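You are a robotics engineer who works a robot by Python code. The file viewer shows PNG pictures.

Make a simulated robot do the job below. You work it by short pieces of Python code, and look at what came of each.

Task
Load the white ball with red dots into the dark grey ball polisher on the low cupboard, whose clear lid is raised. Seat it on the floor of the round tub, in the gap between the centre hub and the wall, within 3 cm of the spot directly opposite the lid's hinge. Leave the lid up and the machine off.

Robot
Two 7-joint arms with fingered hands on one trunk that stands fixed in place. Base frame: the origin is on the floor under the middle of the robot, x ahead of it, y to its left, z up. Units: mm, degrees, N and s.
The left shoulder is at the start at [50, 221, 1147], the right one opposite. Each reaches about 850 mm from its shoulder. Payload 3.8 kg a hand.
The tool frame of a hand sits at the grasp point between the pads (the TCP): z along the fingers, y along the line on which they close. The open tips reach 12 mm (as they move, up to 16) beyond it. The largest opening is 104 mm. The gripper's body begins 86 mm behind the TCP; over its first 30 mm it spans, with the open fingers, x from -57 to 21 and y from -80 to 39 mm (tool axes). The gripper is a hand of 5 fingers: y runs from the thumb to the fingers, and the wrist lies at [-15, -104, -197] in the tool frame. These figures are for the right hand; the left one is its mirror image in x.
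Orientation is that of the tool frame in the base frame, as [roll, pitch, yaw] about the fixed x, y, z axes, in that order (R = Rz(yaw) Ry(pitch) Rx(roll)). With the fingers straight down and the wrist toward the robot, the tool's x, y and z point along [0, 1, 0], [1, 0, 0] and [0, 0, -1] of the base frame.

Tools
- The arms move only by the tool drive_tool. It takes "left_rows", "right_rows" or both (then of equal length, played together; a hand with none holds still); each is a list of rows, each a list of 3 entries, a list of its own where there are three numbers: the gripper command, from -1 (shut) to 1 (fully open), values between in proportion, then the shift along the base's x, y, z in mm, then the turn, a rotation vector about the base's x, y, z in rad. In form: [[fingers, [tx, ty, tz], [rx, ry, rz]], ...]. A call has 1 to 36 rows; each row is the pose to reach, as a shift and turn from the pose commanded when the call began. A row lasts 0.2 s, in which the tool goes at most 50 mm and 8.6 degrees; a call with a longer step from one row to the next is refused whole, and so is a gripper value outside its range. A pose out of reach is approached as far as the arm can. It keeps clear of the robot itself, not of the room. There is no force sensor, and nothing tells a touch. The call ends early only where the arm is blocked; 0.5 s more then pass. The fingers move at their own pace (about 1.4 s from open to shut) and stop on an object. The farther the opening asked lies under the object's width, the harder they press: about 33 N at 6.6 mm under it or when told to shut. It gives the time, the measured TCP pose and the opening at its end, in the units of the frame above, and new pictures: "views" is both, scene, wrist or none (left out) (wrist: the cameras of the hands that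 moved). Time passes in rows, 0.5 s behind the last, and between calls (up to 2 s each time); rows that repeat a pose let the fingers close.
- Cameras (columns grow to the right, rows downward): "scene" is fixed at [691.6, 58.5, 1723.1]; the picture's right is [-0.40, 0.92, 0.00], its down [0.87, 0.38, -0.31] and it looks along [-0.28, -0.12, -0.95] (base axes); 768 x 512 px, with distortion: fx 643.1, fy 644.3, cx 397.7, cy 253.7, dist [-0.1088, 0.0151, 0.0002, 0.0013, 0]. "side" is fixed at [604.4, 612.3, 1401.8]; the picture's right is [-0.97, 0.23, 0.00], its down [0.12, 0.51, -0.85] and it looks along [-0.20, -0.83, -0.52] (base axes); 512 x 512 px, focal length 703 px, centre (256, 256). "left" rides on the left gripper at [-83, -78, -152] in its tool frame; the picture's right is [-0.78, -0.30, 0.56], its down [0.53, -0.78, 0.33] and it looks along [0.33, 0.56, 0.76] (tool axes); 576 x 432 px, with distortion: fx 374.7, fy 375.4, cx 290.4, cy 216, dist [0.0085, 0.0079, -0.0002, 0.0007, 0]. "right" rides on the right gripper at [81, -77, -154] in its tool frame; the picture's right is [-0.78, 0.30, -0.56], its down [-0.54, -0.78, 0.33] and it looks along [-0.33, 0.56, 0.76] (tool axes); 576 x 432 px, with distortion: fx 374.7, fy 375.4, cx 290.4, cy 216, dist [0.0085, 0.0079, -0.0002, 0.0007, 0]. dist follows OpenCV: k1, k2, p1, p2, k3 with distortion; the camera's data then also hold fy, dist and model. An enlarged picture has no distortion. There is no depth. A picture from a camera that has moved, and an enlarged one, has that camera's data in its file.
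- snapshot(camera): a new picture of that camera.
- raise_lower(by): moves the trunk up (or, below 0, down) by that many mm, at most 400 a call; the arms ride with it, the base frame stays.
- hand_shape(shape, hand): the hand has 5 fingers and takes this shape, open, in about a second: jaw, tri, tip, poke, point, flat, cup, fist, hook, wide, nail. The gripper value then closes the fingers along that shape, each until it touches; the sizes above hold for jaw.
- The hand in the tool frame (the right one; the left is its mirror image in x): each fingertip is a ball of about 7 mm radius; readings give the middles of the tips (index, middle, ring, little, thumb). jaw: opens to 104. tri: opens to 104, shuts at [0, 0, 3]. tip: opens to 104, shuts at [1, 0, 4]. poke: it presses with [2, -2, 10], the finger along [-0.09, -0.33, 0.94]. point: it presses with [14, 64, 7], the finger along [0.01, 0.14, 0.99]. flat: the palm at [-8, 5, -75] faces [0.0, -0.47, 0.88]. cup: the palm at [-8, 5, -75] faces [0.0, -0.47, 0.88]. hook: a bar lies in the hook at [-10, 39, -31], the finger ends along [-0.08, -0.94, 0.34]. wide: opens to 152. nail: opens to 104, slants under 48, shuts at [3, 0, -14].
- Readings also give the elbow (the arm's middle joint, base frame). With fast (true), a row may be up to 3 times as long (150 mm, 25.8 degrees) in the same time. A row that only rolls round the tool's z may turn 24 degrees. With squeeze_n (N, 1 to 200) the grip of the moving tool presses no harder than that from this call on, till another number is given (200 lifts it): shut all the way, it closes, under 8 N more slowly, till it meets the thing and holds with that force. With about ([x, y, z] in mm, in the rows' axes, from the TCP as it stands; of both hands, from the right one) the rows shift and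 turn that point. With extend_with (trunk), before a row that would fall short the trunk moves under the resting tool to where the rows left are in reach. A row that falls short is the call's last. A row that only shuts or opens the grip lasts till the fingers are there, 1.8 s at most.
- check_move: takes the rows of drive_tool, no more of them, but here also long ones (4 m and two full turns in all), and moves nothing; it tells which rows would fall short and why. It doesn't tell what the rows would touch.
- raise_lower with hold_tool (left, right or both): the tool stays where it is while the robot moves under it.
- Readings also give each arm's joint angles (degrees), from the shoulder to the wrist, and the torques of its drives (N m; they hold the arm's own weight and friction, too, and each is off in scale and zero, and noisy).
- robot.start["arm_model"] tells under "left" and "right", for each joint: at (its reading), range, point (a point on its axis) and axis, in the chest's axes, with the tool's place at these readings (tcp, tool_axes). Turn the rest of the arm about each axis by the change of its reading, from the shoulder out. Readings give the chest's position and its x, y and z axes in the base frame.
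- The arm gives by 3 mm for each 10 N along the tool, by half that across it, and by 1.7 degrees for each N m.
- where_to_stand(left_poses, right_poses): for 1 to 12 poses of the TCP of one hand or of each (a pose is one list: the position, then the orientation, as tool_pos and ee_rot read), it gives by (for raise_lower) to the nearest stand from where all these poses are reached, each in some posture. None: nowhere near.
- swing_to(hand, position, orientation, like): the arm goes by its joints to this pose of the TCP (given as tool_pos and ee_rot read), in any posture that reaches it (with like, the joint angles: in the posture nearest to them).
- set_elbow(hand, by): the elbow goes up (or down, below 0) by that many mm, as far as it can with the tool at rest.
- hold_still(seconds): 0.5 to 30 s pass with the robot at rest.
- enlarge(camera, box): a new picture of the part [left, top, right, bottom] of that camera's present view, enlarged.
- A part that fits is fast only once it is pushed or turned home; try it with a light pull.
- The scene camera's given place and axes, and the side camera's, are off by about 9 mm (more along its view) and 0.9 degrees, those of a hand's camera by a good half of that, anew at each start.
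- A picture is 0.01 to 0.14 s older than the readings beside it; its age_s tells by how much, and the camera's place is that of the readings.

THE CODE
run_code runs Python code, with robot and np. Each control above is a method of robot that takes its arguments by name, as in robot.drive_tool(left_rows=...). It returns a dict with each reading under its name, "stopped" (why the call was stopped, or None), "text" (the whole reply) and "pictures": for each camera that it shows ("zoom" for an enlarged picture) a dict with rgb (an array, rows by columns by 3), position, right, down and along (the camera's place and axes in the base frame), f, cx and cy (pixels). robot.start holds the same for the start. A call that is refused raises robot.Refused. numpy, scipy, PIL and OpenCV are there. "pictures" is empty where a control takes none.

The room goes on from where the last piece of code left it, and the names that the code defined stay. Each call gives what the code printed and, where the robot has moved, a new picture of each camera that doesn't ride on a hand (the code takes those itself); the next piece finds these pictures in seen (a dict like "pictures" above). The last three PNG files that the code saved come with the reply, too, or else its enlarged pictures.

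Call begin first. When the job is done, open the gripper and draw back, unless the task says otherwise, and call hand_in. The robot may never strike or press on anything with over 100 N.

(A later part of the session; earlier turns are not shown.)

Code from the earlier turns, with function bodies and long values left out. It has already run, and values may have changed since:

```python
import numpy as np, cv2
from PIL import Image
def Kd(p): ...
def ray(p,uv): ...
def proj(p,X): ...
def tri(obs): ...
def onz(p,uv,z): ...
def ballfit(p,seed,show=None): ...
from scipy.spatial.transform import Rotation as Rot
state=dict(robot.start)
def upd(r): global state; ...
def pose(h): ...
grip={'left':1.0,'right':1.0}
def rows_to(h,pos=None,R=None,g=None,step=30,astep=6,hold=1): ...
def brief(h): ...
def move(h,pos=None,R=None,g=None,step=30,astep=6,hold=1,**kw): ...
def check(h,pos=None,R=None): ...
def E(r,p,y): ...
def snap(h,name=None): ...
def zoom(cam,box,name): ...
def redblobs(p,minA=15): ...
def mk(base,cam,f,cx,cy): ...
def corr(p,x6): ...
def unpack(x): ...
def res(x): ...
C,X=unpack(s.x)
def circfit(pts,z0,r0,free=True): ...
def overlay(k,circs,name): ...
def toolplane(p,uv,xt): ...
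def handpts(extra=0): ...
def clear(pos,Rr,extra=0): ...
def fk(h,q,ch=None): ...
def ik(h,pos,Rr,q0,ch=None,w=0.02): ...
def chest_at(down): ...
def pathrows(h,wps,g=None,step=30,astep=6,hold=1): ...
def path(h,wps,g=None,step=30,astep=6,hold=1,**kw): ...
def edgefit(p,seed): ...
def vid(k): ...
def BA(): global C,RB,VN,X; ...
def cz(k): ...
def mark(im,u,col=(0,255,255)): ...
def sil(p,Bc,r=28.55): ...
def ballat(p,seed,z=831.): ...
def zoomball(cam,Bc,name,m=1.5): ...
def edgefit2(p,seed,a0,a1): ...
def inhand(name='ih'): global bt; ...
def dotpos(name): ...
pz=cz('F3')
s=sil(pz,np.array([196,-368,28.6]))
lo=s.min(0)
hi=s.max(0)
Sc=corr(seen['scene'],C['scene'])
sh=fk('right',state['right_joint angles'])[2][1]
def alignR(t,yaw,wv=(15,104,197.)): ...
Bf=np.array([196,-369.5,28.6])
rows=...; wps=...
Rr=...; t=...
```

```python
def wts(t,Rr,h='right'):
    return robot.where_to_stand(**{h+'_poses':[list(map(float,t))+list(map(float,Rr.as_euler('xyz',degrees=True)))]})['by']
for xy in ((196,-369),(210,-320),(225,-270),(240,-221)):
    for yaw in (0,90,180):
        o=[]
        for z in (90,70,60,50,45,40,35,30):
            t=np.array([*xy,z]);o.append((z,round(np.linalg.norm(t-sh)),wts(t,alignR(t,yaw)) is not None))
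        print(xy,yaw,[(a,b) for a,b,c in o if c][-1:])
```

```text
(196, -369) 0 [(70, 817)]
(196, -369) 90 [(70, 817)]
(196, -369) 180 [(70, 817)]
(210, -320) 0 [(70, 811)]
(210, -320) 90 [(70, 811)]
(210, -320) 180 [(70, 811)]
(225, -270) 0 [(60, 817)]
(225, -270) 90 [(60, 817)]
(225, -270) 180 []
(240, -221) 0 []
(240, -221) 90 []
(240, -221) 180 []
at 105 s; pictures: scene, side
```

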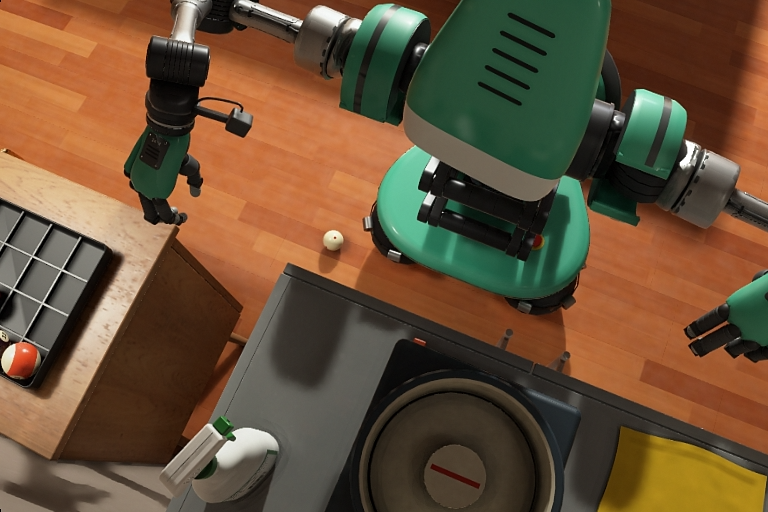

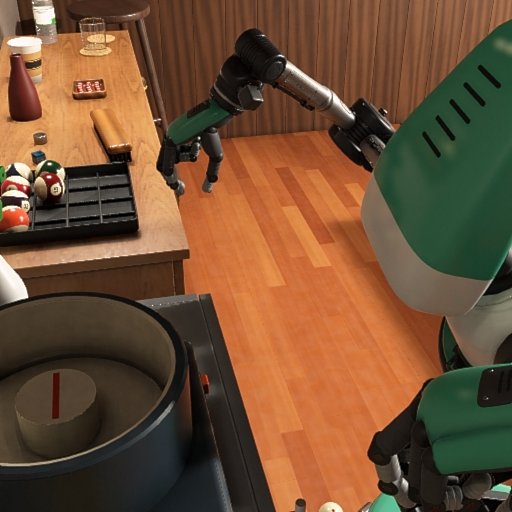

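```python
wps=[([400,-520,880],E(180,0,70)),([330,-620,760],E(-165,20,70)),([240,-620,560],E(-160,25,70))]
r=robot.check_move(right_rows=pathrows('right',wps,hold=0));print(r['text'])
if 'every row' in r['text']:
    path('right',wps)
```

```text
every row is in reach
right fingertips at the last pose, as now bent (base frame): [[256.0, -622.0, 547.0], [252.0, -637.0, 555.0], [251.0, -624.0, 620.0], [249.0, -631.0, 630.0], [221.0, -611.0, 564.0]]
right pos [239.4, -618.8, 559.3] rot [-160.2, 25.0, 69.7] gap 27.0 elbow [-4.8, -445.9, 968.4] q [88.2, 135.9, -97.4, 125.2, -126.6, 43.4, -149.6] stopped None
at 110 s; pictures: scene, side
```

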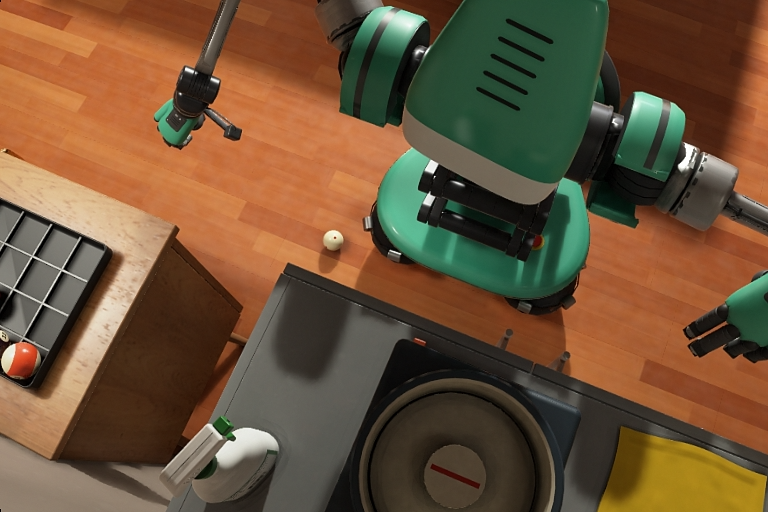

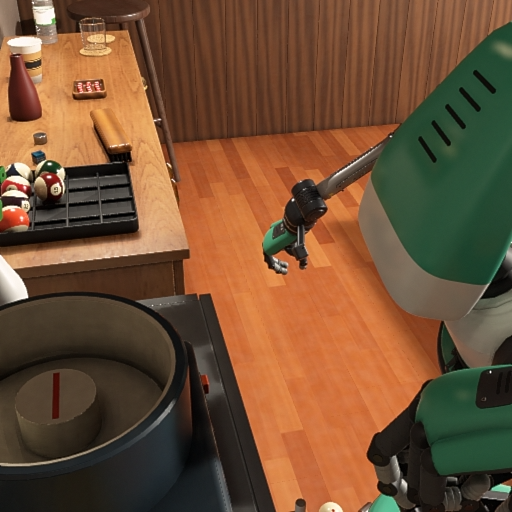

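```python
t=np.array([170,-520,300.]);Rr=alignR(t,90)
q,e=ik('right',t,Rr,np.array([-25,45,0,100,0,-42,30.]));print(q,e,fk('right',q)[2][3])
q0=np.array(state['right_joint angles'])
for s in np.linspace(0,1,9):
    p_,R_,pts=fk('right',q0+(q-q0)*s);print(p_.round(0),pts[3].round(0),pts[5].round(0))
try:
    r=upd(robot.swing_to(hand='right',position=t.tolist(),orientation=Rr.as_euler('xyz',degrees=True).tolist(),like=q.tolist()));brief('right');print(state['chest position'])
except robot.Refused as ex: print('refused',ex)
snap('right','a.png')
```

```text
[-31.07  22.56  19.53 106.44  -8.97 -41.58  21.86] 0.0030752293394357274 [ -68.71 -341.32  719.33]
[ 239. -618.  560.] [  -9. -444.  968.] [ 237. -533.  767.]
[ 364. -524.  532.] [  69. -484.  966.] [ 316. -506.  750.]
[ 457. -388.  512.] [ 134. -507.  929.] [ 373. -456.  709.]
[ 522. -272.  521.] [ 171. -513.  867.] [ 402. -399.  661.]
[ 573. -229.  537.] [ 173. -503.  795.] [ 405. -353.  617.]
[ 595. -273.  514.] [ 139. -480.  733.] [ 389. -332.  579.]
[ 546. -370.  438.] [  78. -444.  694.] [ 350. -340.  542.]
[ 397. -466.  345.] [   3. -397.  689.] [ 277. -372.  509.]
[ 170. -520.  300.] [ -69. -341.  719.] [ 163. -416.  498.]
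right pos [170.7, -520.3, 300.4] rot [-157.3, 31.3, 82.3] gap 27.0 elbow [-68.0, -337.3, 716.6] q [-30.5, 21.4, 19.8, 106.2, -9.3, -41.5, 20.7] stopped None
[117.6, 0.3, 890.9]
view right 11
at 115 s; pictures: scene, side, a.png
```

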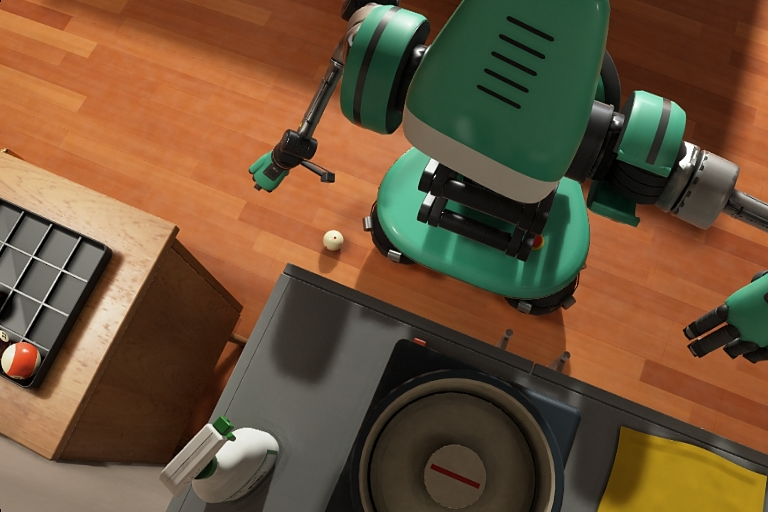

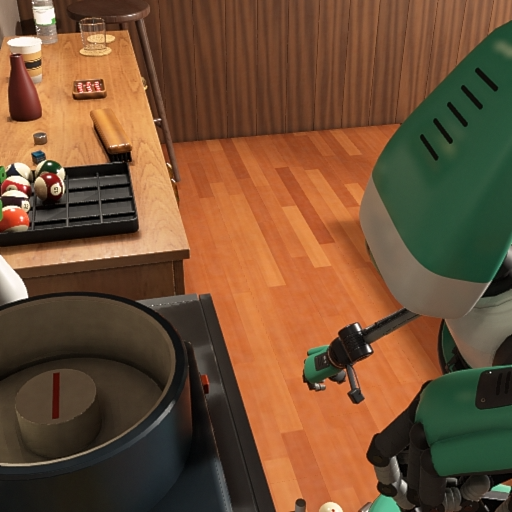

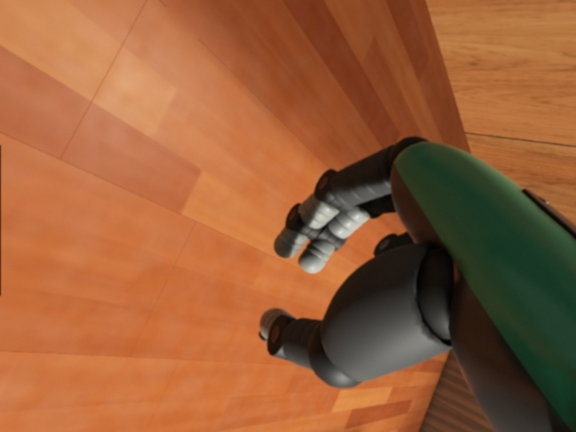

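```python
def shoulder(): return fk('right',state['right_joint angles'])[2][1]
sh=shoulder();t=np.array([150,-540,70.]);d=(t-sh)/np.linalg.norm(t-sh);Rr=alignR(t,90)
path('right',[(sh+d*780,Rr)])
for D in (815,830,840,850,865):
    r=path('right',[(sh+d*D,Rr)],step=8,hold=2)
    print(D,np.linalg.norm(pose('right')[0]-sh),state['chest position'],[l for l in r['text'].split('\n') if 'short' in l or 'reach' in l])
```

```text
right pos [150.2, -508.3, 145.0] rot [-153.8, 25.2, 84.9] gap 27.0 elbow [11.3, -324.9, 637.4] q [-6.0, 19.9, 9.5, 64.2, -13.1, -22.0, 20.1] stopped None
right pos [150.2, -522.4, 113.9] rot [-154.1, 25.5, 85.2] gap 27.0 elbow [51.3, -319.2, 613.1] q [3.7, 18.8, 11.2, 47.3, -19.3, -13.3, 20.6] stopped None
815 814.77718116628 [117.4, 0.4, 891.0] []
right pos [149.3, -529.1, 99.6] rot [-154.1, 25.6, 84.9] gap 27.0 elbow [79.4, -316.9, 602.8] q [9.8, 18.1, 14.2, 37.2, -24.1, -8.6, 20.9] stopped None
830 830.544237734071 [117.4, 0.3, 891.0] []
right pos [149.9, -531.9, 90.1] rot [-153.7, 25.8, 84.9] gap 27.0 elbow [107.4, -318.4, 595.6] q [15.6, 17.6, 18.6, 28.0, -35.4, -4.6, 25.8] stopped None
840 840.4037241678959 [117.9, 0.1, 890.9] []
right pos [149.3, -535.9, 84.4] rot [-153.8, 25.3, 85.3] gap 27.0 elbow [152.5, -335.6, 596.2] q [26.7, 18.6, 42.9, 9.2, -28.3, 5.9, -9.0] stopped None
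850 847.1825964225593 [117.9, 0.2, 890.8] []
right pos [149.3, -536.0, 84.4] rot [-153.8, 25.4, 85.3] gap 27.0 elbow [152.5, -335.6, 596.2] q [26.7, 18.6, 42.9, 9.2, -28.3, 5.9, -9.0] stopped None
865 847.2197953785482 [118.0, 0.1, 890.7] ['right hand out of reach, approached as far as the arm can: row 1 (row 1: the arm is stretched; short by 8.0 mm and 0.0 degrees)']
at 123 s; pictures: scene, side
```

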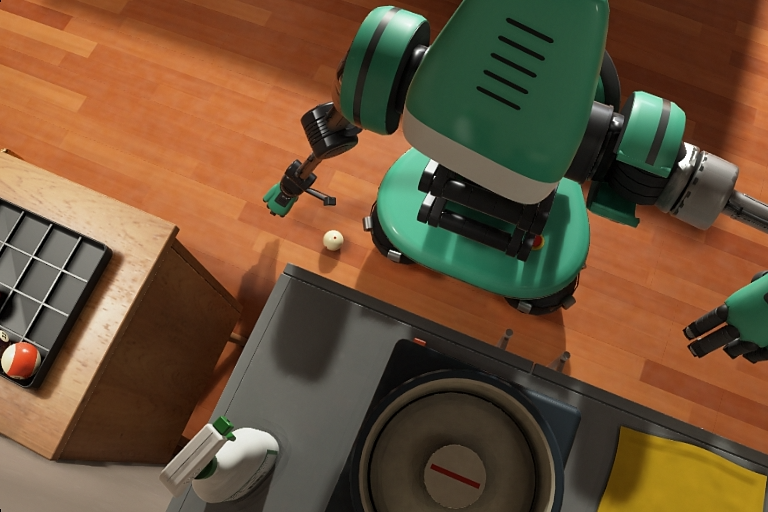

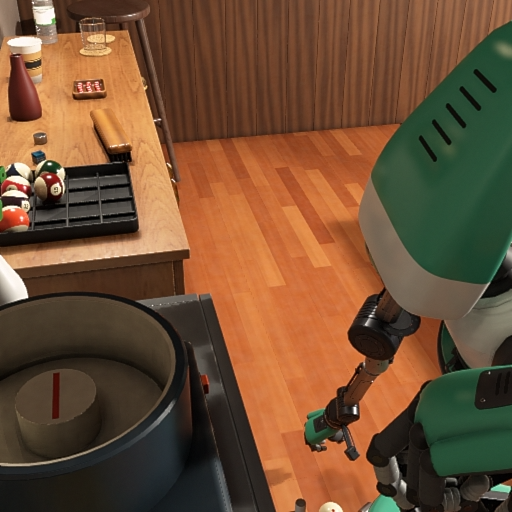

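```python
path('right',[(sh+d*800,Rr)],step=15,hold=0)
t=np.array([230,-520,330.]);path('right',[(t,alignR(t,90))])
traj={}
for shp in ('jaw','wide','cup','flat','hook'):
    upd(robot.hand_shape(shape=shp,hand='right'));traj[shp]=[]
    print(shp)
    for g in (1,0.6,0.3,0.0,-0.3,-0.6,-1):
        upd(robot.drive_tool(right_rows=[[g,[0,0,0],[0,0,0]]]*2));grip['right']=g
        traj[shp].append((g,state['right_finger_gap'],np.array(state['right_fingertips'])))
        print('  ',g,state['right_finger_gap'],np.round(state['right_fingertips']).astype(int).tolist())
```

```text
right pos [149.4, -516.0, 127.1] rot [-153.9, 25.6, 85.1] gap 27.0 elbow [34.4, -333.5, 624.7] q [-1.3, 22.1, 4.9, 55.7, -18.8, -18.7, 28.8] stopped None
right pos [230.5, -521.9, 332.5] rot [-164.1, 31.2, 79.8] gap 27.0 elbow [-58.7, -363.6, 720.1] q [-30.1, 27.1, 19.7, 111.9, -8.8, -44.8, 26.3] stopped None
jaw
   1 98.7 [[6, 58, 3], [-10, 58, 4], [-27, 59, 0], [-43, 56, -18], [0, -59, 3]]
   0.6 83.7 [[6, 50, 4], [-11, 49, 5], [-26, 49, 0], [-42, 45, -13], [0, -48, 3]]
   0.3 67.0 [[6, 41, 4], [-11, 41, 4], [-27, 42, 0], [-42, 40, -12], [-1, -41, 3]]
   0.0 51.7 [[6, 34, 4], [-11, 33, 4], [-26, 33, 0], [-43, 35, -12], [0, -34, 3]]
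   -0.3 34.2 [[6, 25, 4], [-11, 25, 4], [-28, 26, 0], [-43, 29, -12], [0, -25, 4]]
   -0.6 18.1 [[6, 15, 3], [-12, 16, 4], [-27, 19, 0], [-42, 20, -12], [0, -13, 2]]
   -1 0.0 [[7, 5, 4], [-10, 2, 3], [-27, 4, -1], [-43, 6, -11], [-1, 1, 0]]
wide
   1 151.7 [[6, 82, -15], [-11, 83, -13], [-27, 84, -18], [-45, 77, -38], [1, -83, -15]]
   0.6 122.6 [[6, 66, -2], [-11, 69, -1], [-27, 69, -5], [-42, 66, -25], [0, -68, -3]]
   0.3 96.2 [[6, 56, 4], [-11, 57, 5], [-27, 58, -1], [-43, 55, -18], [0, -57, 2]]
   0.0 75.4 [[6, 45, 3], [-12, 45, 4], [-28, 46, 1], [-43, 47, -14], [0, -46, 3]]
   -0.3 52.6 [[6, 33, 4], [-11, 34, 4], [-28, 33, 0], [-43, 36, -13], [-1, -34, 3]]
   -0.6 30.1 [[6, 21, 4], [-11, 21, 4], [-27, 23, 0], [-43, 25, -11], [0, -22, 3]]
   -1 0.2 [[3, 4, 3], [-11, 1, 3], [-27, 3, 0], [-42, 6, -12], [-2, -4, 2]]
cup
   1 59.6 [[19, 96, -25], [-9, 110, -24], [-38, 100, -28], [-63, 77, -40], [53, 40, -35]]
   0.6 51.9 [[18, 91, -19], [-9, 104, -17], [-37, 95, -21], [-63, 73, -34], [53, 41, -35]]
   0.3 45.5 [[18, 88, -15], [-10, 104, -16], [-37, 90, -17], [-62, 68, -30], [53, 41, -35]]
   0.0 29.3 [[17, 84, -14], [-10, 93, -8], [-36, 85, -13], [-61, 63, -27], [54, 40, -35]]
   -0.3 21.4 [[16, 79, -9], [-9, 88, -2], [-35, 79, -8], [-60, 59, -23], [54, 40, -35]]
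   -0.6 12.3 [[15, 69, -4], [-10, 77, 2], [-33, 69, -3], [-58, 52, -19], [53, 40, -35]]
   -1 0.2 [[10, 30, 0], [-10, 33, 8], [-28, 26, 1], [-50, 20, -15], [53, 40, -35]]
flat
   1 0.0 [[11, 95, -22], [-11, 104, -15], [-32, 97, -24], [-55, 75, -36], [40, 57, -47]]
   0.6 95.8 [[12, 96, -25], [-11, 106, -21], [-32, 97, -24], [-55, 75, -36], [40, 56, -47]]
   0.3 95.8 [[12, 96, -25], [-11, 106, -21], [-32, 97, -24], [-55, 75, -36], [40, 56, -47]]
   0.0 95.8 [[12, 96, -25], [-11, 106, -21], [-32, 97, -24], [-55, 75, -36], [40, 56, -47]]
   -0.3 95.8 [[12, 96, -25], [-11, 106, -21], [-32, 97, -24], [-55, 75, -36], [40, 56, -47]]
   -0.6 95.8 [[12, 96, -25], [-11, 106, -21], [-32, 97, -24], [-55, 75, -36], [40, 56, -47]]
   -1 95.8 [[12, 96, -25], [-11, 106, -21], [-32, 97, -24], [-55, 75, -36], [40, 56, -47]]
hook
   1 39.8 [[8, 33, -17], [-10, 38, -11], [-28, 31, -15], [-47, 22, -29], [50, 48, -42]]
   0.6 32.1 [[8, 22, -23], [-11, 25, -16], [-27, 20, -21], [-45, 13, -36], [50, 48, -42]]
   0.3 25.4 [[7, 16, -27], [-10, 18, -22], [-28, 13, -28], [-45, 8, -40], [48, 49, -42]]
   0.0 20.0 [[7, 12, -33], [-9, 11, -30], [-27, 8, -33], [-44, 5, -45], [49, 49, -42]]
   -0.3 14.0 [[7, 7, -38], [-10, 9, -35], [-27, 5, -40], [-44, 2, -50], [47, 50, -42]]
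   -0.6 8.5 [[7, 5, -45], [-10, 5, -42], [-27, 2, -46], [-44, 1, -54], [42, 52, -42]]
   -1 0.8 [[8, 3, -60], [-10, 3, -57], [-27, 0, -60], [-45, -2, -62], [39, 52, -43]]
at 200 s; pictures: scene, side
```

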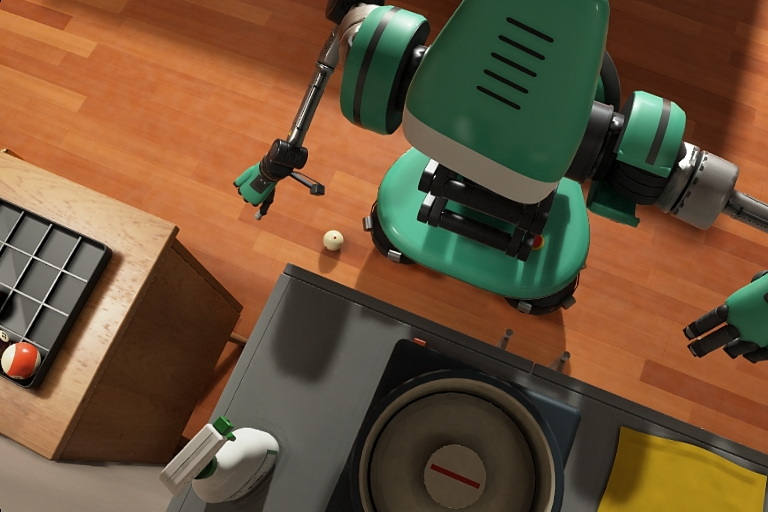

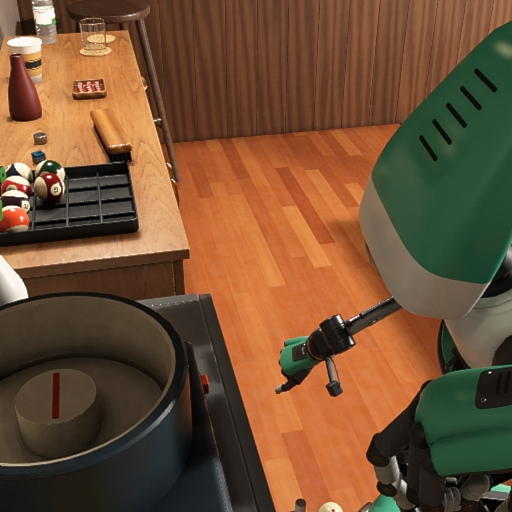

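```python
upd(robot.hand_shape(shape='jaw',hand='right'));grip['right']=1.0
move('right',g=0.3)
sh=shoulder()
t=np.array([230,-400,200.]);path('right',[(t,alignR(t,90))])
import re
def chk(wps,h='right',step=40,astep=8):
    rows=pathrows(h,wps,step=step,astep=astep,hold=0)
    if len(rows)>36: rows=pathrows(h,wps,step=step*2,astep=astep*2,hold=0)
    tx=robot.check_move(**{h+'_rows':rows})['text'].split('\n')[0]
    return len(rows),tx
for xy in ((215,-300),(225,-270),(190,-320),(150,-340),(245,-240)):
    for yaw in (0,45,90,135,180,225):
        b=np.array([*xy,28.6]);d=(b-sh)/np.linalg.norm(b-sh);Rr=alignR(b,yaw)
        n,tx=chk([([230,-400,180],alignR(b,(yaw+90)/2)),([230,-380,160],Rr),(sh+d*780,Rr),(sh+d*844,Rr)])
        print(xy,round(np.linalg.norm(b-sh),1),yaw,n,tx[:170].replace('right hand would fall short:','').replace('(1 is at the shoulder)',''))
```

```text
right pos [230.7, -521.8, 332.5] rot [-164.2, 31.2, 79.8] gap 66.3 elbow [-58.7, -363.6, 720.1] q [-30.1, 27.1, 19.7, 111.9, -8.8, -44.9, 26.3] stopped None
right pos [229.6, -397.7, 198.3] rot [-159.8, 18.1, 85.7] gap 68.2 elbow [-18.5, -329.4, 655.4] q [-14.2, 21.2, 1.3, 92.0, -11.3, -35.5, 26.2] stopped None
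(215, -300) 848.3 0 17 every row is in reach
(215, -300) 848.3 45 11 every row is in reach
(215, -300) 848.3 90 8 every row is in reach
(215, -300) 848.3 135 12 every row is in reach
(215, -300) 848.3 180 17  row 15, 16, 17 (row 15: the arm would meet the robot's body; short by 9.0 mm and 0.0 degrees; another posture of the arm reaches the last pos
(215, -300) 848.3 225 23  row 21, 22, 23 (row 21: the arm would meet the robot's body; short by 16.0 mm and 0.0 degrees; another posture of the arm reaches the last po
(225, -270) 846.8 0 18  row 17, 18 (row 17: the arm would meet the robot's body; short by 11.0 mm and 0.0 degrees; no clear posture reaches the last pose from here; 
(225, -270) 846.8 45 12  row 12 (row 12: the arm would meet the robot's body; short by 20.0 mm and 0.0 degrees; no clear posture reaches the last pose from here; with
(225, -270) 846.8 90 9  row 9 (row 9: the arm would meet the robot's body; short by 28.0 mm and 0.0 degrees; no clear posture reaches the last pose from here; with e
(225, -270) 846.8 135 13  row 12, 13 (row 12: the arm would meet the robot's body; short by 12.0 mm and 0.0 degrees; no clear posture reaches the last pose from here; 
(225, -270) 846.8 180 19  row 17, 18, 19 (row 17: the arm would meet the robot's body; short by 31.0 mm and 0.0 degrees; no clear posture reaches the last pose from he
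(225, -270) 846.8 225 24  row 21, 22, 23, 24 (row 21: the arm would meet the robot's body; short by 5.0 mm and 0.0 degrees; no clear posture reaches the last pose from
(190, -320) 848.9 0 17 every row is in reach
(190, -320) 848.9 45 11 every row is in reach
(190, -320) 848.9 90 8 every row is in reach
(190, -320) 848.9 135 12 every row is in reach
(190, -320) 848.9 180 18  row 16, 17 (row 16: the arm would meet the robot's body; short by 8.0 mm and 0.0 degrees; another posture of the arm reaches the last pose; w
(190, -320) 848.9 225 23  row 21, 22, 23 (row 21: the arm would meet the robot's body; short by 14.0 mm and 0.0 degrees; another posture of the arm reaches the last po
(150, -340) 850.6 0 17 every row is in reach
(150, -340) 850.6 45 11 every row is in reach
(150, -340) 850.6 90 8 every row is in reach
(150, -340) 850.6 135 12 every row is in reach
(150, -340) 850.6 180 18  row 16, 17, 18 (row 16: the arm would meet the robot's body; short by 14.0 mm and 0.0 degrees; another posture of the arm reaches the last po
(150, -340) 850.6 225 23  row 21, 22, 23 (row 21: the arm would meet the robot's body; short by 18.0 mm and 0.0 degrees; another posture of the arm reaches the last po
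(245, -240) 847.6 0 18  row 17, 18 (row 17: the arm would meet the robot's body; short by 28.0 mm and 0.0 degrees; no clear posture reaches the last pose from here; 
(245, -240) 847.6 45 12  row 10, 11, 12 (row 10: the arm would meet the robot's body; short by 6.0 mm and 0.0 degrees; no clear posture reaches the last pose from her
(245, -240) 847.6 90 9  row 8, 9 (row 8: the arm would meet the robot's body; short by 24.0 mm and 0.0 degrees; no clear posture reaches the last pose from here; wit
(245, -240) 847.6 135 13  row 12, 13 (row 12: the arm would meet the robot's body; short by 29.0 mm and 0.0 degrees; no clear posture reaches the last pose from here; 
(245, -240) 847.6 180 19  row 16, 17, 18, 19 (row 16: the arm would meet the robot's body; short by 4.0 mm and 0.0 degrees; no clear posture reaches the last pose from
(245, -240) 847.6 225 24  row 21, 22, 23, 24 (row 21: the arm would meet the robot's body; short by 15.0 mm and 0.0 degrees; no clear posture reaches the last pose fro
at 204 s; pictures: scene, side
```

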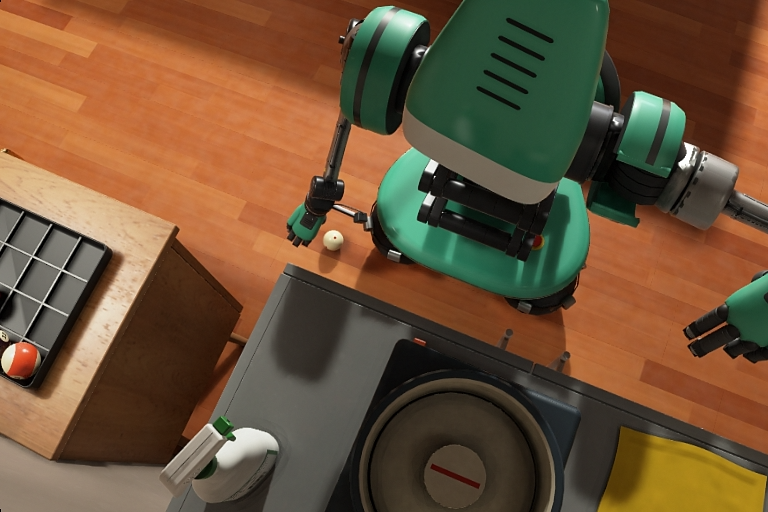

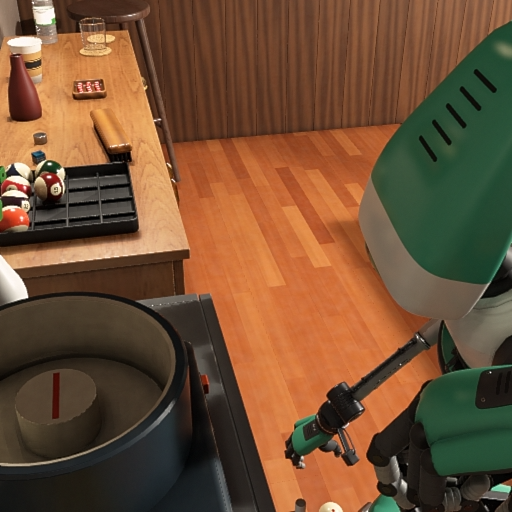

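```python
def ballfit3(p,seed,a0=0,a1=360,feat='lum'):
    im=cv2.GaussianBlur(p['rgb'].astype(np.float32),(0,0),1.0)
    s=im[...,1]/(im[...,0]+5)
    cx,cy,r=seed;pts=[]
    for a in np.radians(np.linspace(a0,a1,140)):
        rr=np.arange(r*0.8,r*1.2,0.25);xs=cx+rr*np.cos(a);ys=cy+rr*np.sin(a)
        v=cv2.remap(s,xs[None].astype(np.float32),ys[None].astype(np.float32),cv2.INTER_LINEAR)[0]
        i=np.argmin(np.gradient(v));pts.append((xs[i],ys[i]))
    V=np.array([ray(p,q)[1] for q in pts]);rng=np.random.default_rng(0);best=None
    for it in range(500):
        n=np.linalg.lstsq(V[rng.choice(len(V),3,replace=False)],np.ones(3),rcond=None)[0];c=n/np.linalg.norm(n)
        if np.linalg.norm(n)<=1: continue
        k=abs(np.arccos(np.clip(V@c,-1,1))-np.arccos(1/np.linalg.norm(n)))<1.0/p['f']
        if best is None or k.sum()>best.sum(): best=k
    n=np.linalg.lstsq(V[best],np.ones(best.sum()),rcond=None)[0]
    return n/np.linalg.norm(n),np.arccos(1/np.linalg.norm(n)),best.sum()
def floorball(guess,name='fb',m=1.7):
    pz,seed=zoomball('right',np.array(guess,float),name,m)
    for it in range(2):
        c,al,n=ballfit3(pz,seed);a=pz['position']+c*28.55/np.sin(al)
        s=sil(pz,a);lo=s.min(0);hi=s.max(0);seed=(*((lo+hi)/2),(hi-lo).mean()/2)
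    b=pz['position']+c*(28.6-pz['position'][2])/c[2]
    tp,tR=pose('right');print('n',n,'by size',a,'by z',b,'tool',tR.inv().apply(a-tp))
    im=pz['rgb'].copy()
    for u in s: cv2.circle(im,(int(round(u[0])),int(round(u[1]))),1,(0,255,255),-1)
    Image.fromarray(im).save(name+'.png')
    return a
t=np.array([205,-390,130.]);path('right',[(t,alignR(t,90))])
snap('right','a.png')
Bf=floorball([196,-369.5,28.6])
```

```text
right pos [204.4, -390.3, 130.5] rot [-157.0, 16.7, 86.6] gap 68.2 elbow [16.7, -308.1, 624.5] q [-4.6, 17.6, -1.5, 71.9, -14.2, -26.3, 26.4] stopped None
view right 12
n 100 by size [ 198.16 -372.3    29.99] by z [ 198.15 -372.93   28.6 ] tool [45.74 28.92 86.81]
at 205 s; pictures: scene, side, a.png, fb.png
```

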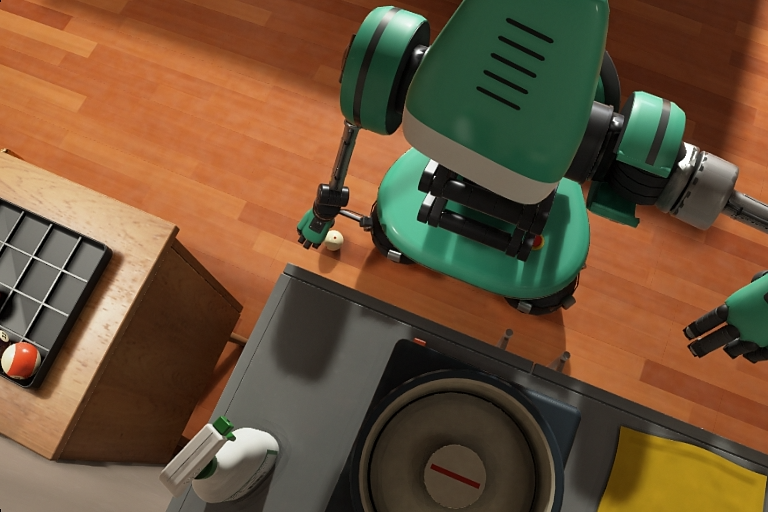

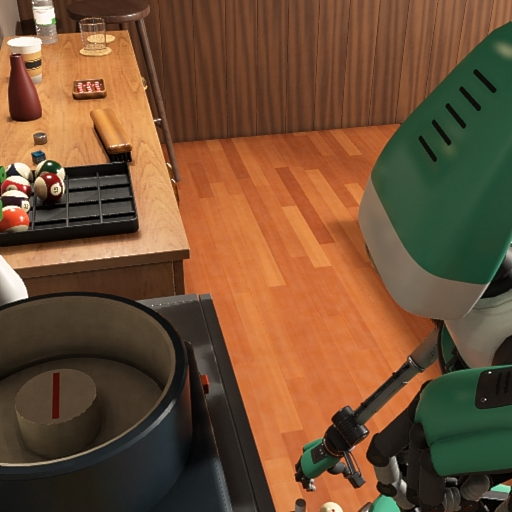

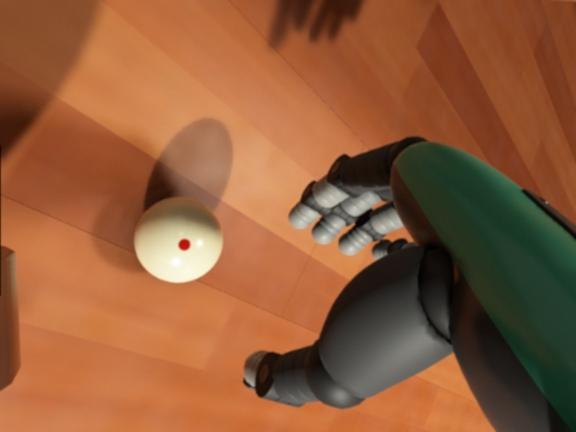

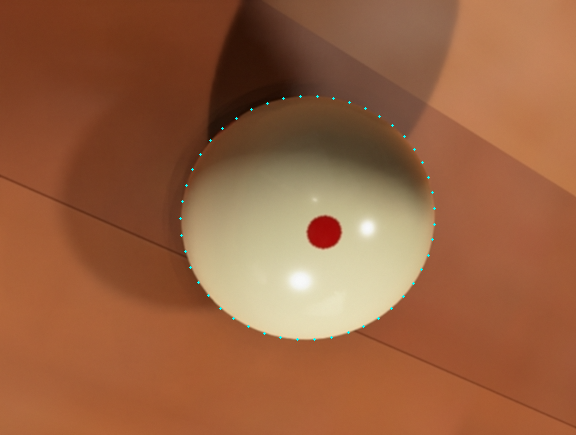

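```python
def tilted(yaw,tilt,side=0):
    # tool y dips below the horizontal by tilt; side rolls about tool y
    return E(180,0,yaw)*Rot.from_euler('x',tilt,degrees=True)*Rot.from_euler('y',side,degrees=True)
Rd=tilted(6,18,0);print(Rd.as_matrix().round(2))
def wristd(pos,Rr): return np.linalg.norm(np.array(pos)+Rr.apply([-15,-104,-197])-shoulder())
t0=Bf-Rd.apply([-19,0,0])*[1,1,0]+np.array([0,0,0]);t0[2]=45
print(t0,wristd(t0,Rd))
hov=t0+np.array([-3,10,60])
print(chk([([205,-390,130],tilted(45,20)),(hov,Rd),(t0,Rd),(t0+[7,76,0],Rd)]))
move('right',g=0.5)
path('right',[([205,-390,130],tilted(45,20)),(hov,Rd)],hold=2)
Bf=floorball(Bf)
```

```text
[[ 0.99  0.1  -0.03]
 [ 0.1  -0.95  0.31]
 [ 0.   -0.31 -0.95]]
[ 217.06 -370.32   45.  ] 618.1491751492094
(15, "right hand would fall short: row 15 (row 15: the arm would meet the robot's body; short by 10.0 mm and 0.0 degrees; another posture of the arm reaches the last pose; with extend_with the robot looks for a place from which the rows are in reach)")
right pos [204.3, -390.5, 130.3] rot [-156.9, 16.7, 86.5] gap 79.7 elbow [16.7, -308.1, 624.5] q [-4.6, 17.5, -1.5, 71.9, -14.2, -26.2, 26.4] stopped None
right pos [215.8, -358.0, 104.6] rot [-161.7, -0.1, 5.8] gap 79.7 elbow [33.9, -255.6, 604.1] q [1.0, 6.1, 9.9, 64.8, -15.1, -33.1, 91.4] stopped None
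n 119 by size [ 201.53 -371.99   30.76] by z [ 200.7  -372.41   28.6 ] tool [-15.74  35.02  66.16]
at 209 s; pictures: scene, side, fb.png
```

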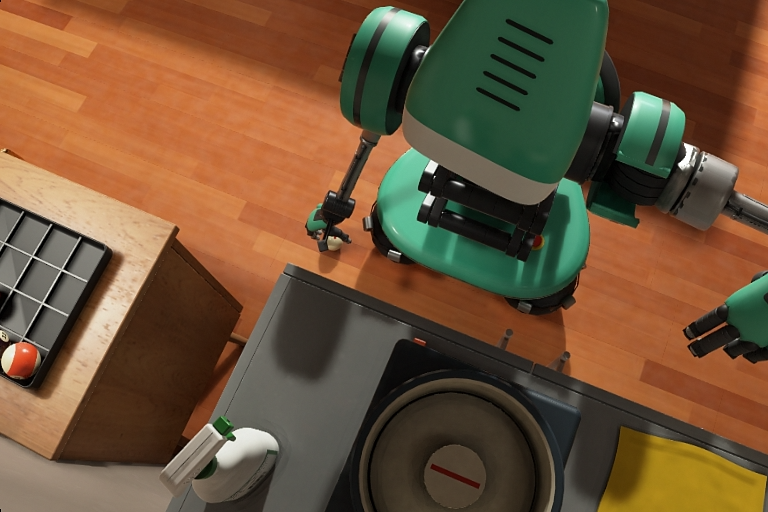

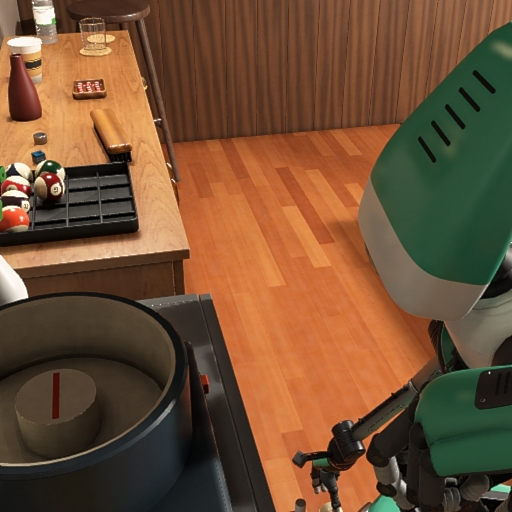

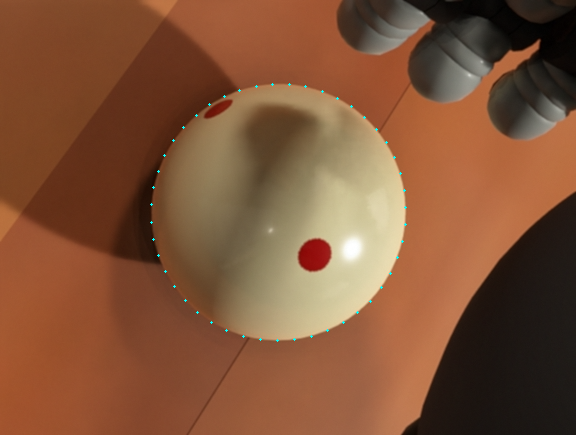

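```python
t0=Bf-Rd.apply([-19,0,0])*[1,1,0];t0[2]=45
path('right',[(t0+[0,0,20],Rd),(t0,Rd)],step=8,hold=2)
Bf=floorball(Bf,'fb0')
path('right',[(t0+[2,50,0],Rd)],step=3,hold=2)
Bf=floorball(Bf+[2,44,0],'fb1')
snap('right','a.png')
```

```text
right pos [218.8, -371.3, 45.1] rot [-162.2, 0.1, 5.9] gap 79.7 elbow [128.4, -276.7, 581.6] q [20.8, 9.6, 4.9, 27.3, -30.6, -17.3, 110.2] stopped None
n 48 by size [ 202.56 -371.76   30.27] by z [ 201.66 -372.1    28.6 ] tool [-16.17   3.39  14.52]
right pos [225.0, -321.4, 43.9] rot [-162.3, 0.1, 6.4] gap 79.7 elbow [114.6, -247.4, 578.2] q [17.7, 4.5, 5.2, 34.1, -37.8, -22.3, 114.9] stopped None
n 51 by size [ 198.59 -324.37   30.95] by z [ 197.23 -324.9    28.6 ] tool [-26.56   3.96  12.38]
view right 13
at 216 s; pictures: scene, side, fb0.png, fb1.png, a.png
```

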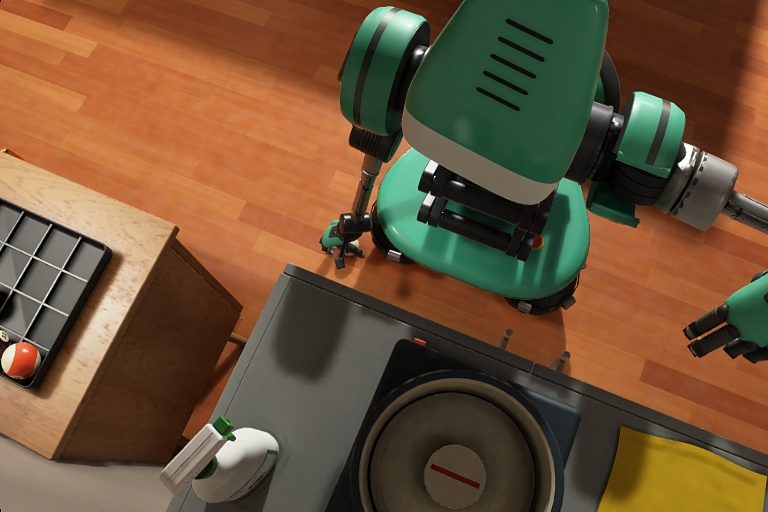

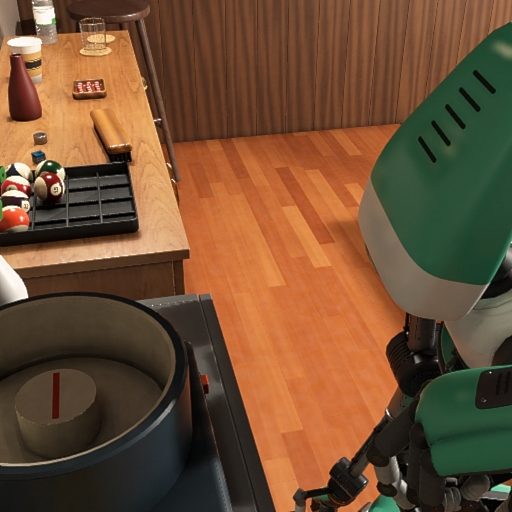

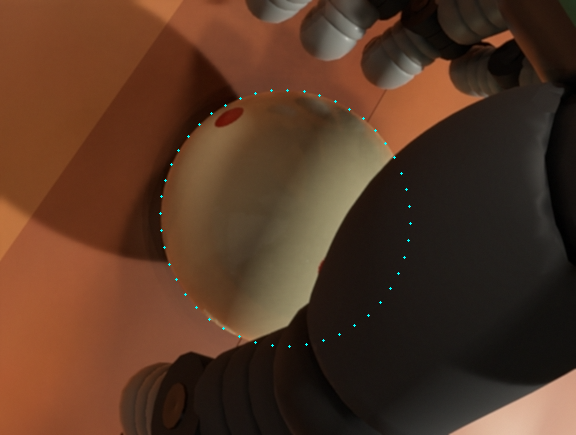

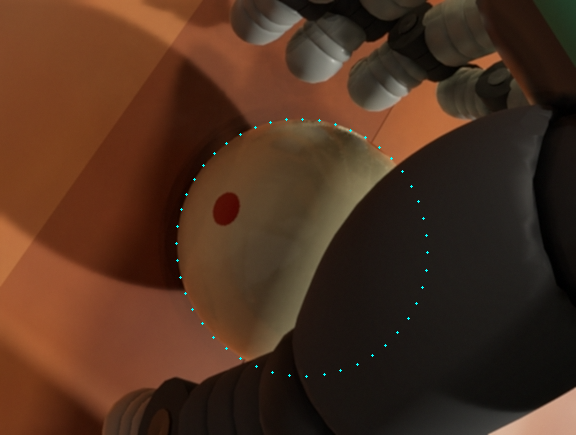

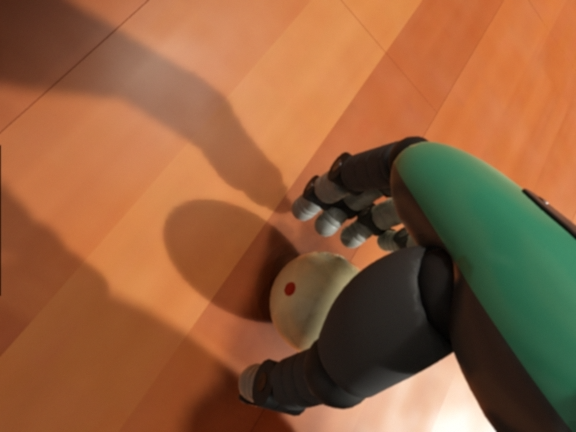

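```python
tp,tR=pose('right')
path('right',[(tp+[0,0,25],Rd),(tp+[0,-15,85],Rd)],step=10)
move('right',g=0.3)
sh=shoulder()
def grasp_pose(b,yaw,alpha=4,wd=623.3,xb=-5):
    # orientation leaning alpha less than the aligned one; TCP as deep as the arm allows
    Rr=alignR(b,yaw)*Rot.from_euler('x',-alpha,degrees=True)
    z=0.
    for it in range(20):
        pos=np.array(b)-Rr.apply([xb,0,z]);z+=(wristd(pos,Rr)-wd)
    return pos,Rr,z
for xy in ((203,-305),(203,-295),(203,-285),(190,-300),(215,-285),(180,-305)):
    for yaw in (30,60,90,120):
        b=np.array([*xy,29.5]);pos,Rr,z=grasp_pose(b,yaw)
        n,tx=chk([([225,-350,140],tilted(yaw,22)),(pos+[0,0,50],Rr),(pos+[0,0,1],Rr)])
        print(xy,yaw,round(z,1),'tips z',(pos+Rr.apply([[6,41,4],[-27,42,0],[0,-41,3]]))[:,2].round(1),n,tx[:110].replace('right hand would fall short:','').replace('(1 is at the shoulder)',''))
```

```text
right pos [224.3, -335.7, 130.0] rot [-161.7, -0.1, 5.7] gap 79.7 elbow [12.5, -287.6, 616.6] q [-4.0, 13.3, -2.3, 75.3, -14.0, -41.4, 104.4] stopped None
right pos [224.6, -335.7, 129.7] rot [-161.7, -0.2, 5.7] gap 66.3 elbow [12.5, -287.6, 616.6] q [-3.9, 13.3, -2.4, 75.2, -14.0, -41.3, 104.4] stopped None
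(203, -305) 30 -0.1 tips z [12.8 18.4 38.2] 8  row 7, 8 (row 7: the arm would meet the robot's body; short by 8.0 mm and 0.0 deg
(203, -305) 60 -0.1 tips z [11.7 19.2 38.5] 12  row 11, 12 (row 11: the arm would meet the robot's body; short by 11.0 mm and 0.0
(203, -305) 90 -0.1 tips z [ 9.8 18.6 39.8] 16  row 15, 16 (row 15: the arm would meet the robot's body; short by 3.0 mm and 0.0 
(203, -305) 120 -0.1 tips z [ 7.6 16.8 41.9] 20 every row is in reach
(203, -295) 30 -1.2 tips z [11.5 16.9 37.7] 9  row 8, 9 (row 8: the arm would meet the robot's body; short by 24.0 mm and 0.0 de
(203, -295) 60 -1.2 tips z [10.6 17.8 37.8] 12  row 11, 12 (row 11: the arm would meet the robot's body; short by 24.0 mm and 0.0
(203, -295) 90 -1.2 tips z [ 9.  17.4 38.9] 16  row 15, 16 (row 15: the arm would meet the robot's body; short by 23.0 mm and 0.0
(203, -295) 120 -1.2 tips z [ 7.  15.9 40.8] 20  row 20 (row 20: the arm would meet the robot's body; short by 24.0 mm and 0.0 deg
(203, -285) 30 -2.0 tips z [10.3 15.6 37.3] 9  row 7, 8, 9 (row 7: the arm would meet the robot's body; short by 8.0 mm and 0.0 
(203, -285) 60 -2.0 tips z [ 9.6 16.5 37.3] 12  row 10, 11, 12 (row 10: the arm would meet the robot's body; short by 8.0 mm and 
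(203, -285) 90 -2.0 tips z [ 8.2 16.3 38.2] 16  row 14, 15, 16 (row 14: the arm would meet the robot's body; short by 5.0 mm and 
(203, -285) 120 -2.0 tips z [ 6.4 15.1 39.9] 20  row 19, 20 (row 19: the arm would meet the robot's body; short by 24.0 mm and 0.0
(190, -300) 30 -1.4 tips z [11.  17.  37.5] 9  row 7, 8, 9 (row 7: the arm would meet the robot's body; short by 4.0 mm and 0.0 
(190, -300) 60 -1.4 tips z [ 9.9 17.4 37.9] 12  row 10, 11, 12 (row 10: the arm would meet the robot's body; short by 5.0 mm and 
(190, -300) 90 -1.4 tips z [ 8.1 16.7 39.3] 16  row 15, 16 (row 15: the arm would meet the robot's body; short by 26.0 mm and 0.0
(190, -300) 120 -1.4 tips z [ 6.2 15.  41.3] 20  row 19, 20 (row 19: the arm would meet the robot's body; short by 11.0 mm and 0.0
(215, -285) 30 -1.2 tips z [11.5 16.4 37.9] 9  row 8, 9 (row 8: the arm would meet the robot's body; short by 25.0 mm and 0.0 de
(215, -285) 60 -1.2 tips z [11.  17.6 37.6] 12  row 11, 12 (row 11: the arm would meet the robot's body; short by 26.0 mm and 0.0
(215, -285) 90 -1.2 tips z [ 9.6 17.7 38.4] 16  row 15, 16 (row 15: the arm would meet the robot's body; short by 24.0 mm and 0.0
(215, -285) 120 -1.2 tips z [ 7.6 16.5 40.1] 20  row 19, 20 (row 19: the arm would meet the robot's body; short by 8.0 mm and 0.0 
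(180, -305) 30 -1.3 tips z [10.9 17.3 37.5] 9  row 7, 8, 9 (row 7: the arm would meet the robot's body; short by 5.0 mm and 0.0 
(180, -305) 60 -1.3 tips z [ 9.6 17.5 38.2] 12  row 10, 11, 12 (row 10: the arm would meet the robot's body; short by 5.0 mm and 
(180, -305) 90 -1.3 tips z [ 7.8 16.5 39.8] 16  row 15, 16 (row 15: the arm would meet the robot's body; short by 24.0 mm and 0.0
(180, -305) 120 -1.3 tips z [ 5.8 14.6 41.9] 20  row 19, 20 (row 19: the arm would meet the robot's body; short by 14.0 mm and 0.0
at 219 s; pictures: scene, side
```

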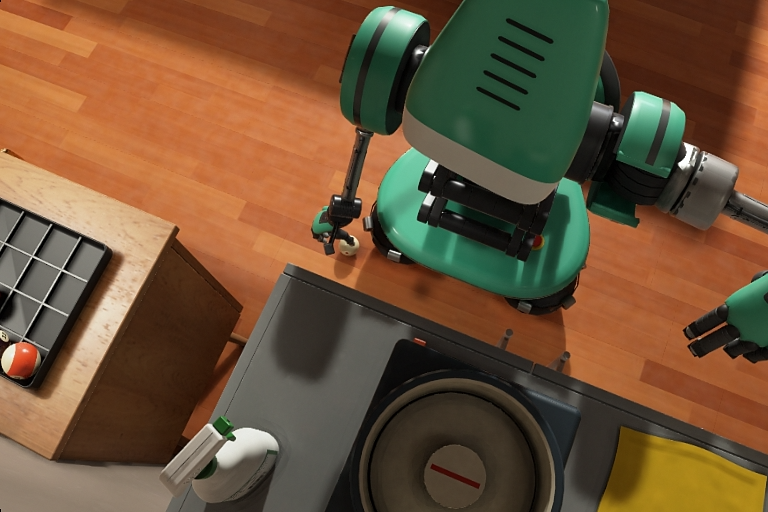

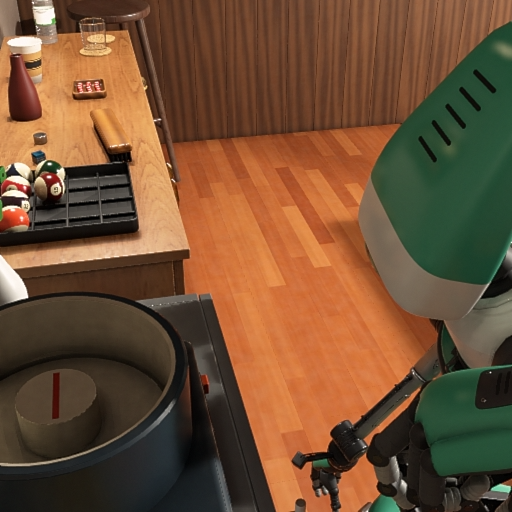

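```python
Bf=np.array([198,-324.5,29.5])
pos,Rg,z=grasp_pose(Bf,110,alpha=5,wd=622.5,xb=9);print(pos,z,(pos+Rg.apply([[6,41,4],[-27,42,0],[0,-41,3]])))
zt=Rg.apply([0,0,1])
print(chk([([225,-350,130],tilted(60,20)),(pos-zt*70,Rg),(pos,Rg)]))
path('right',[([225,-350,130],tilted(60,20)),(pos-zt*70,Rg)],hold=2)
Bf=floorball(Bf,'fb0')
pos,Rg,z=grasp_pose(Bf,110,alpha=5,wd=622.5,xb=9)
path('right',[(pos-zt*45,Rg),(pos-zt*12,Rg)],step=8,hold=2)
Bf=floorball(Bf,'fb1')
```

```text
[ 201.52 -332.19   33.29] 2.2035226603229603 [[ 235.34 -318.4    13.31]
 [ 247.92 -347.57   23.15]
 [ 163.71 -342.49   45.73]]
(16, 'every row is in reach')
right pos [223.5, -311.8, 95.8] rot [-157.6, 11.3, 109.2] gap 66.3 elbow [85.1, -359.7, 621.2] q [10.2, 32.2, -42.1, 63.9, -25.9, -22.1, 54.1] stopped None
n 16 by size [ 203.95 -334.09    3.17] by z [ 200.47 -320.89   28.6 ] tool [ 3.81 11.86 96.46]
right pos [217.5, -328.9, 45.0] rot [-158.0, 12.1, 108.6] gap 66.3 elbow [110.7, -280.3, 584.9] q [16.5, 13.0, -14.4, 33.8, -71.3, -3.3, 69.2] stopped None
n 80 by size [ 179.11 -236.3   171.05] by z [ 250.25 -304.83   28.6 ] tool [  71.36  -60.38 -131.15]
at 226 s; pictures: scene, side, fb0.png, fb1.png
```

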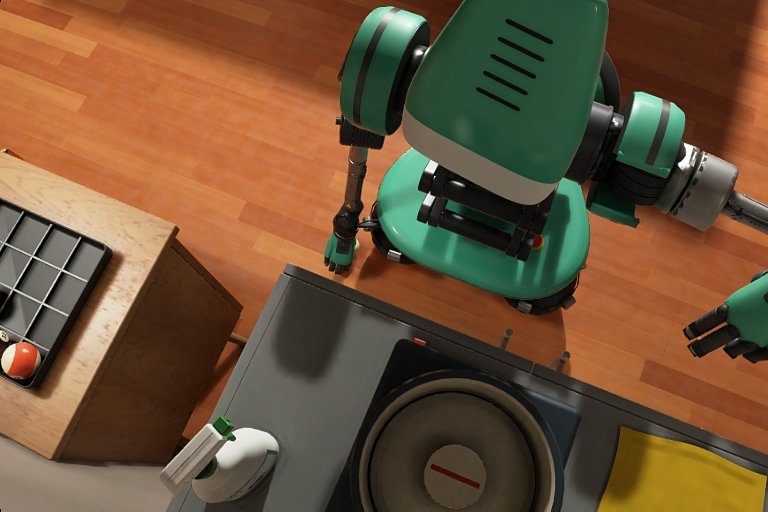

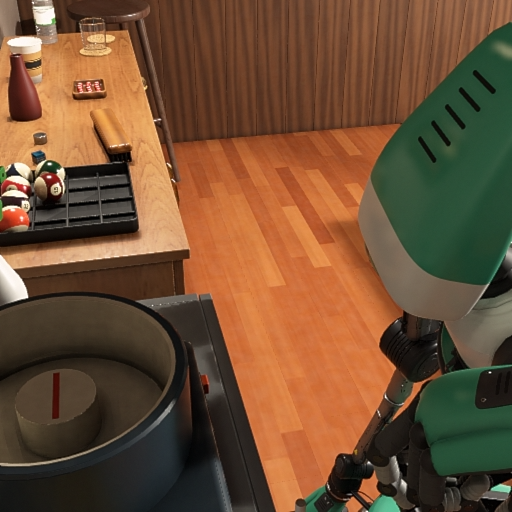

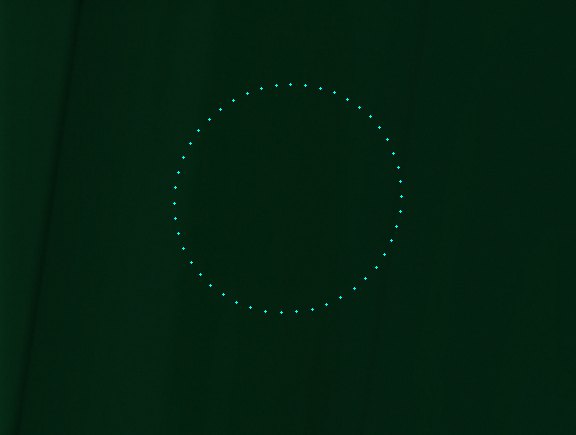

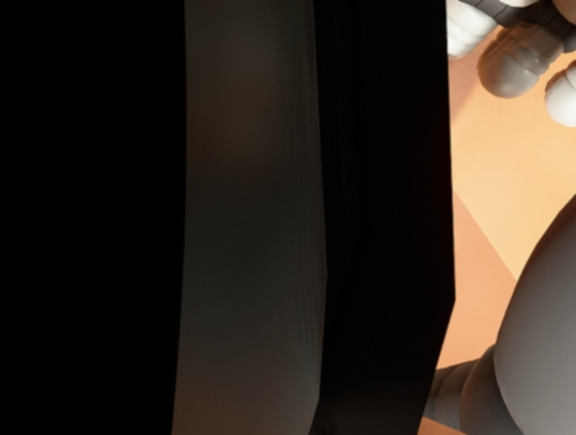

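```python
print(state['right_joint torques']);tp,tR=pose('right');print('cam',tp+tR.apply([81,-77,-154]))
zoom('scene',[300,190,420,290],'F4')
path('right',[(tp-zt*30,tR),(tp-zt*60+[10,-15,0],tR)],step=10,hold=1)
path('right',[([235,-360,130],tilted(60,20)),([215,-340,115],tilted(20,20))],hold=2)
print(state['right_joint torques'])
snap('right','a.png')
zoom('scene',[300,190,420,290],'F5')
```

```text
[-0.3, 3.15, -0.28, 2.5, 0.18, -0.24, -0.03]
cam [ 167.78 -224.11  195.84]
right pos [246.4, -324.4, 100.6] rot [-158.3, 12.2, 108.8] gap 66.3 elbow [91.6, -364.1, 621.2] q [12.1, 33.4, -41.8, 64.1, -22.5, -22.2, 51.5] stopped None
right pos [215.8, -342.0, 113.4] rot [-159.8, -0.2, 20.0] gap 66.3 elbow [23.4, -311.6, 621.5] q [-2.4, 17.7, -6.4, 69.2, -10.7, -32.3, 94.5] stopped None
[-2.37, 3.38, 0.51, 4.05, -0.05, -0.11, -0.12]
view right 14
at 231 s; pictures: scene, side, F4.png, a.png, F5.png
```

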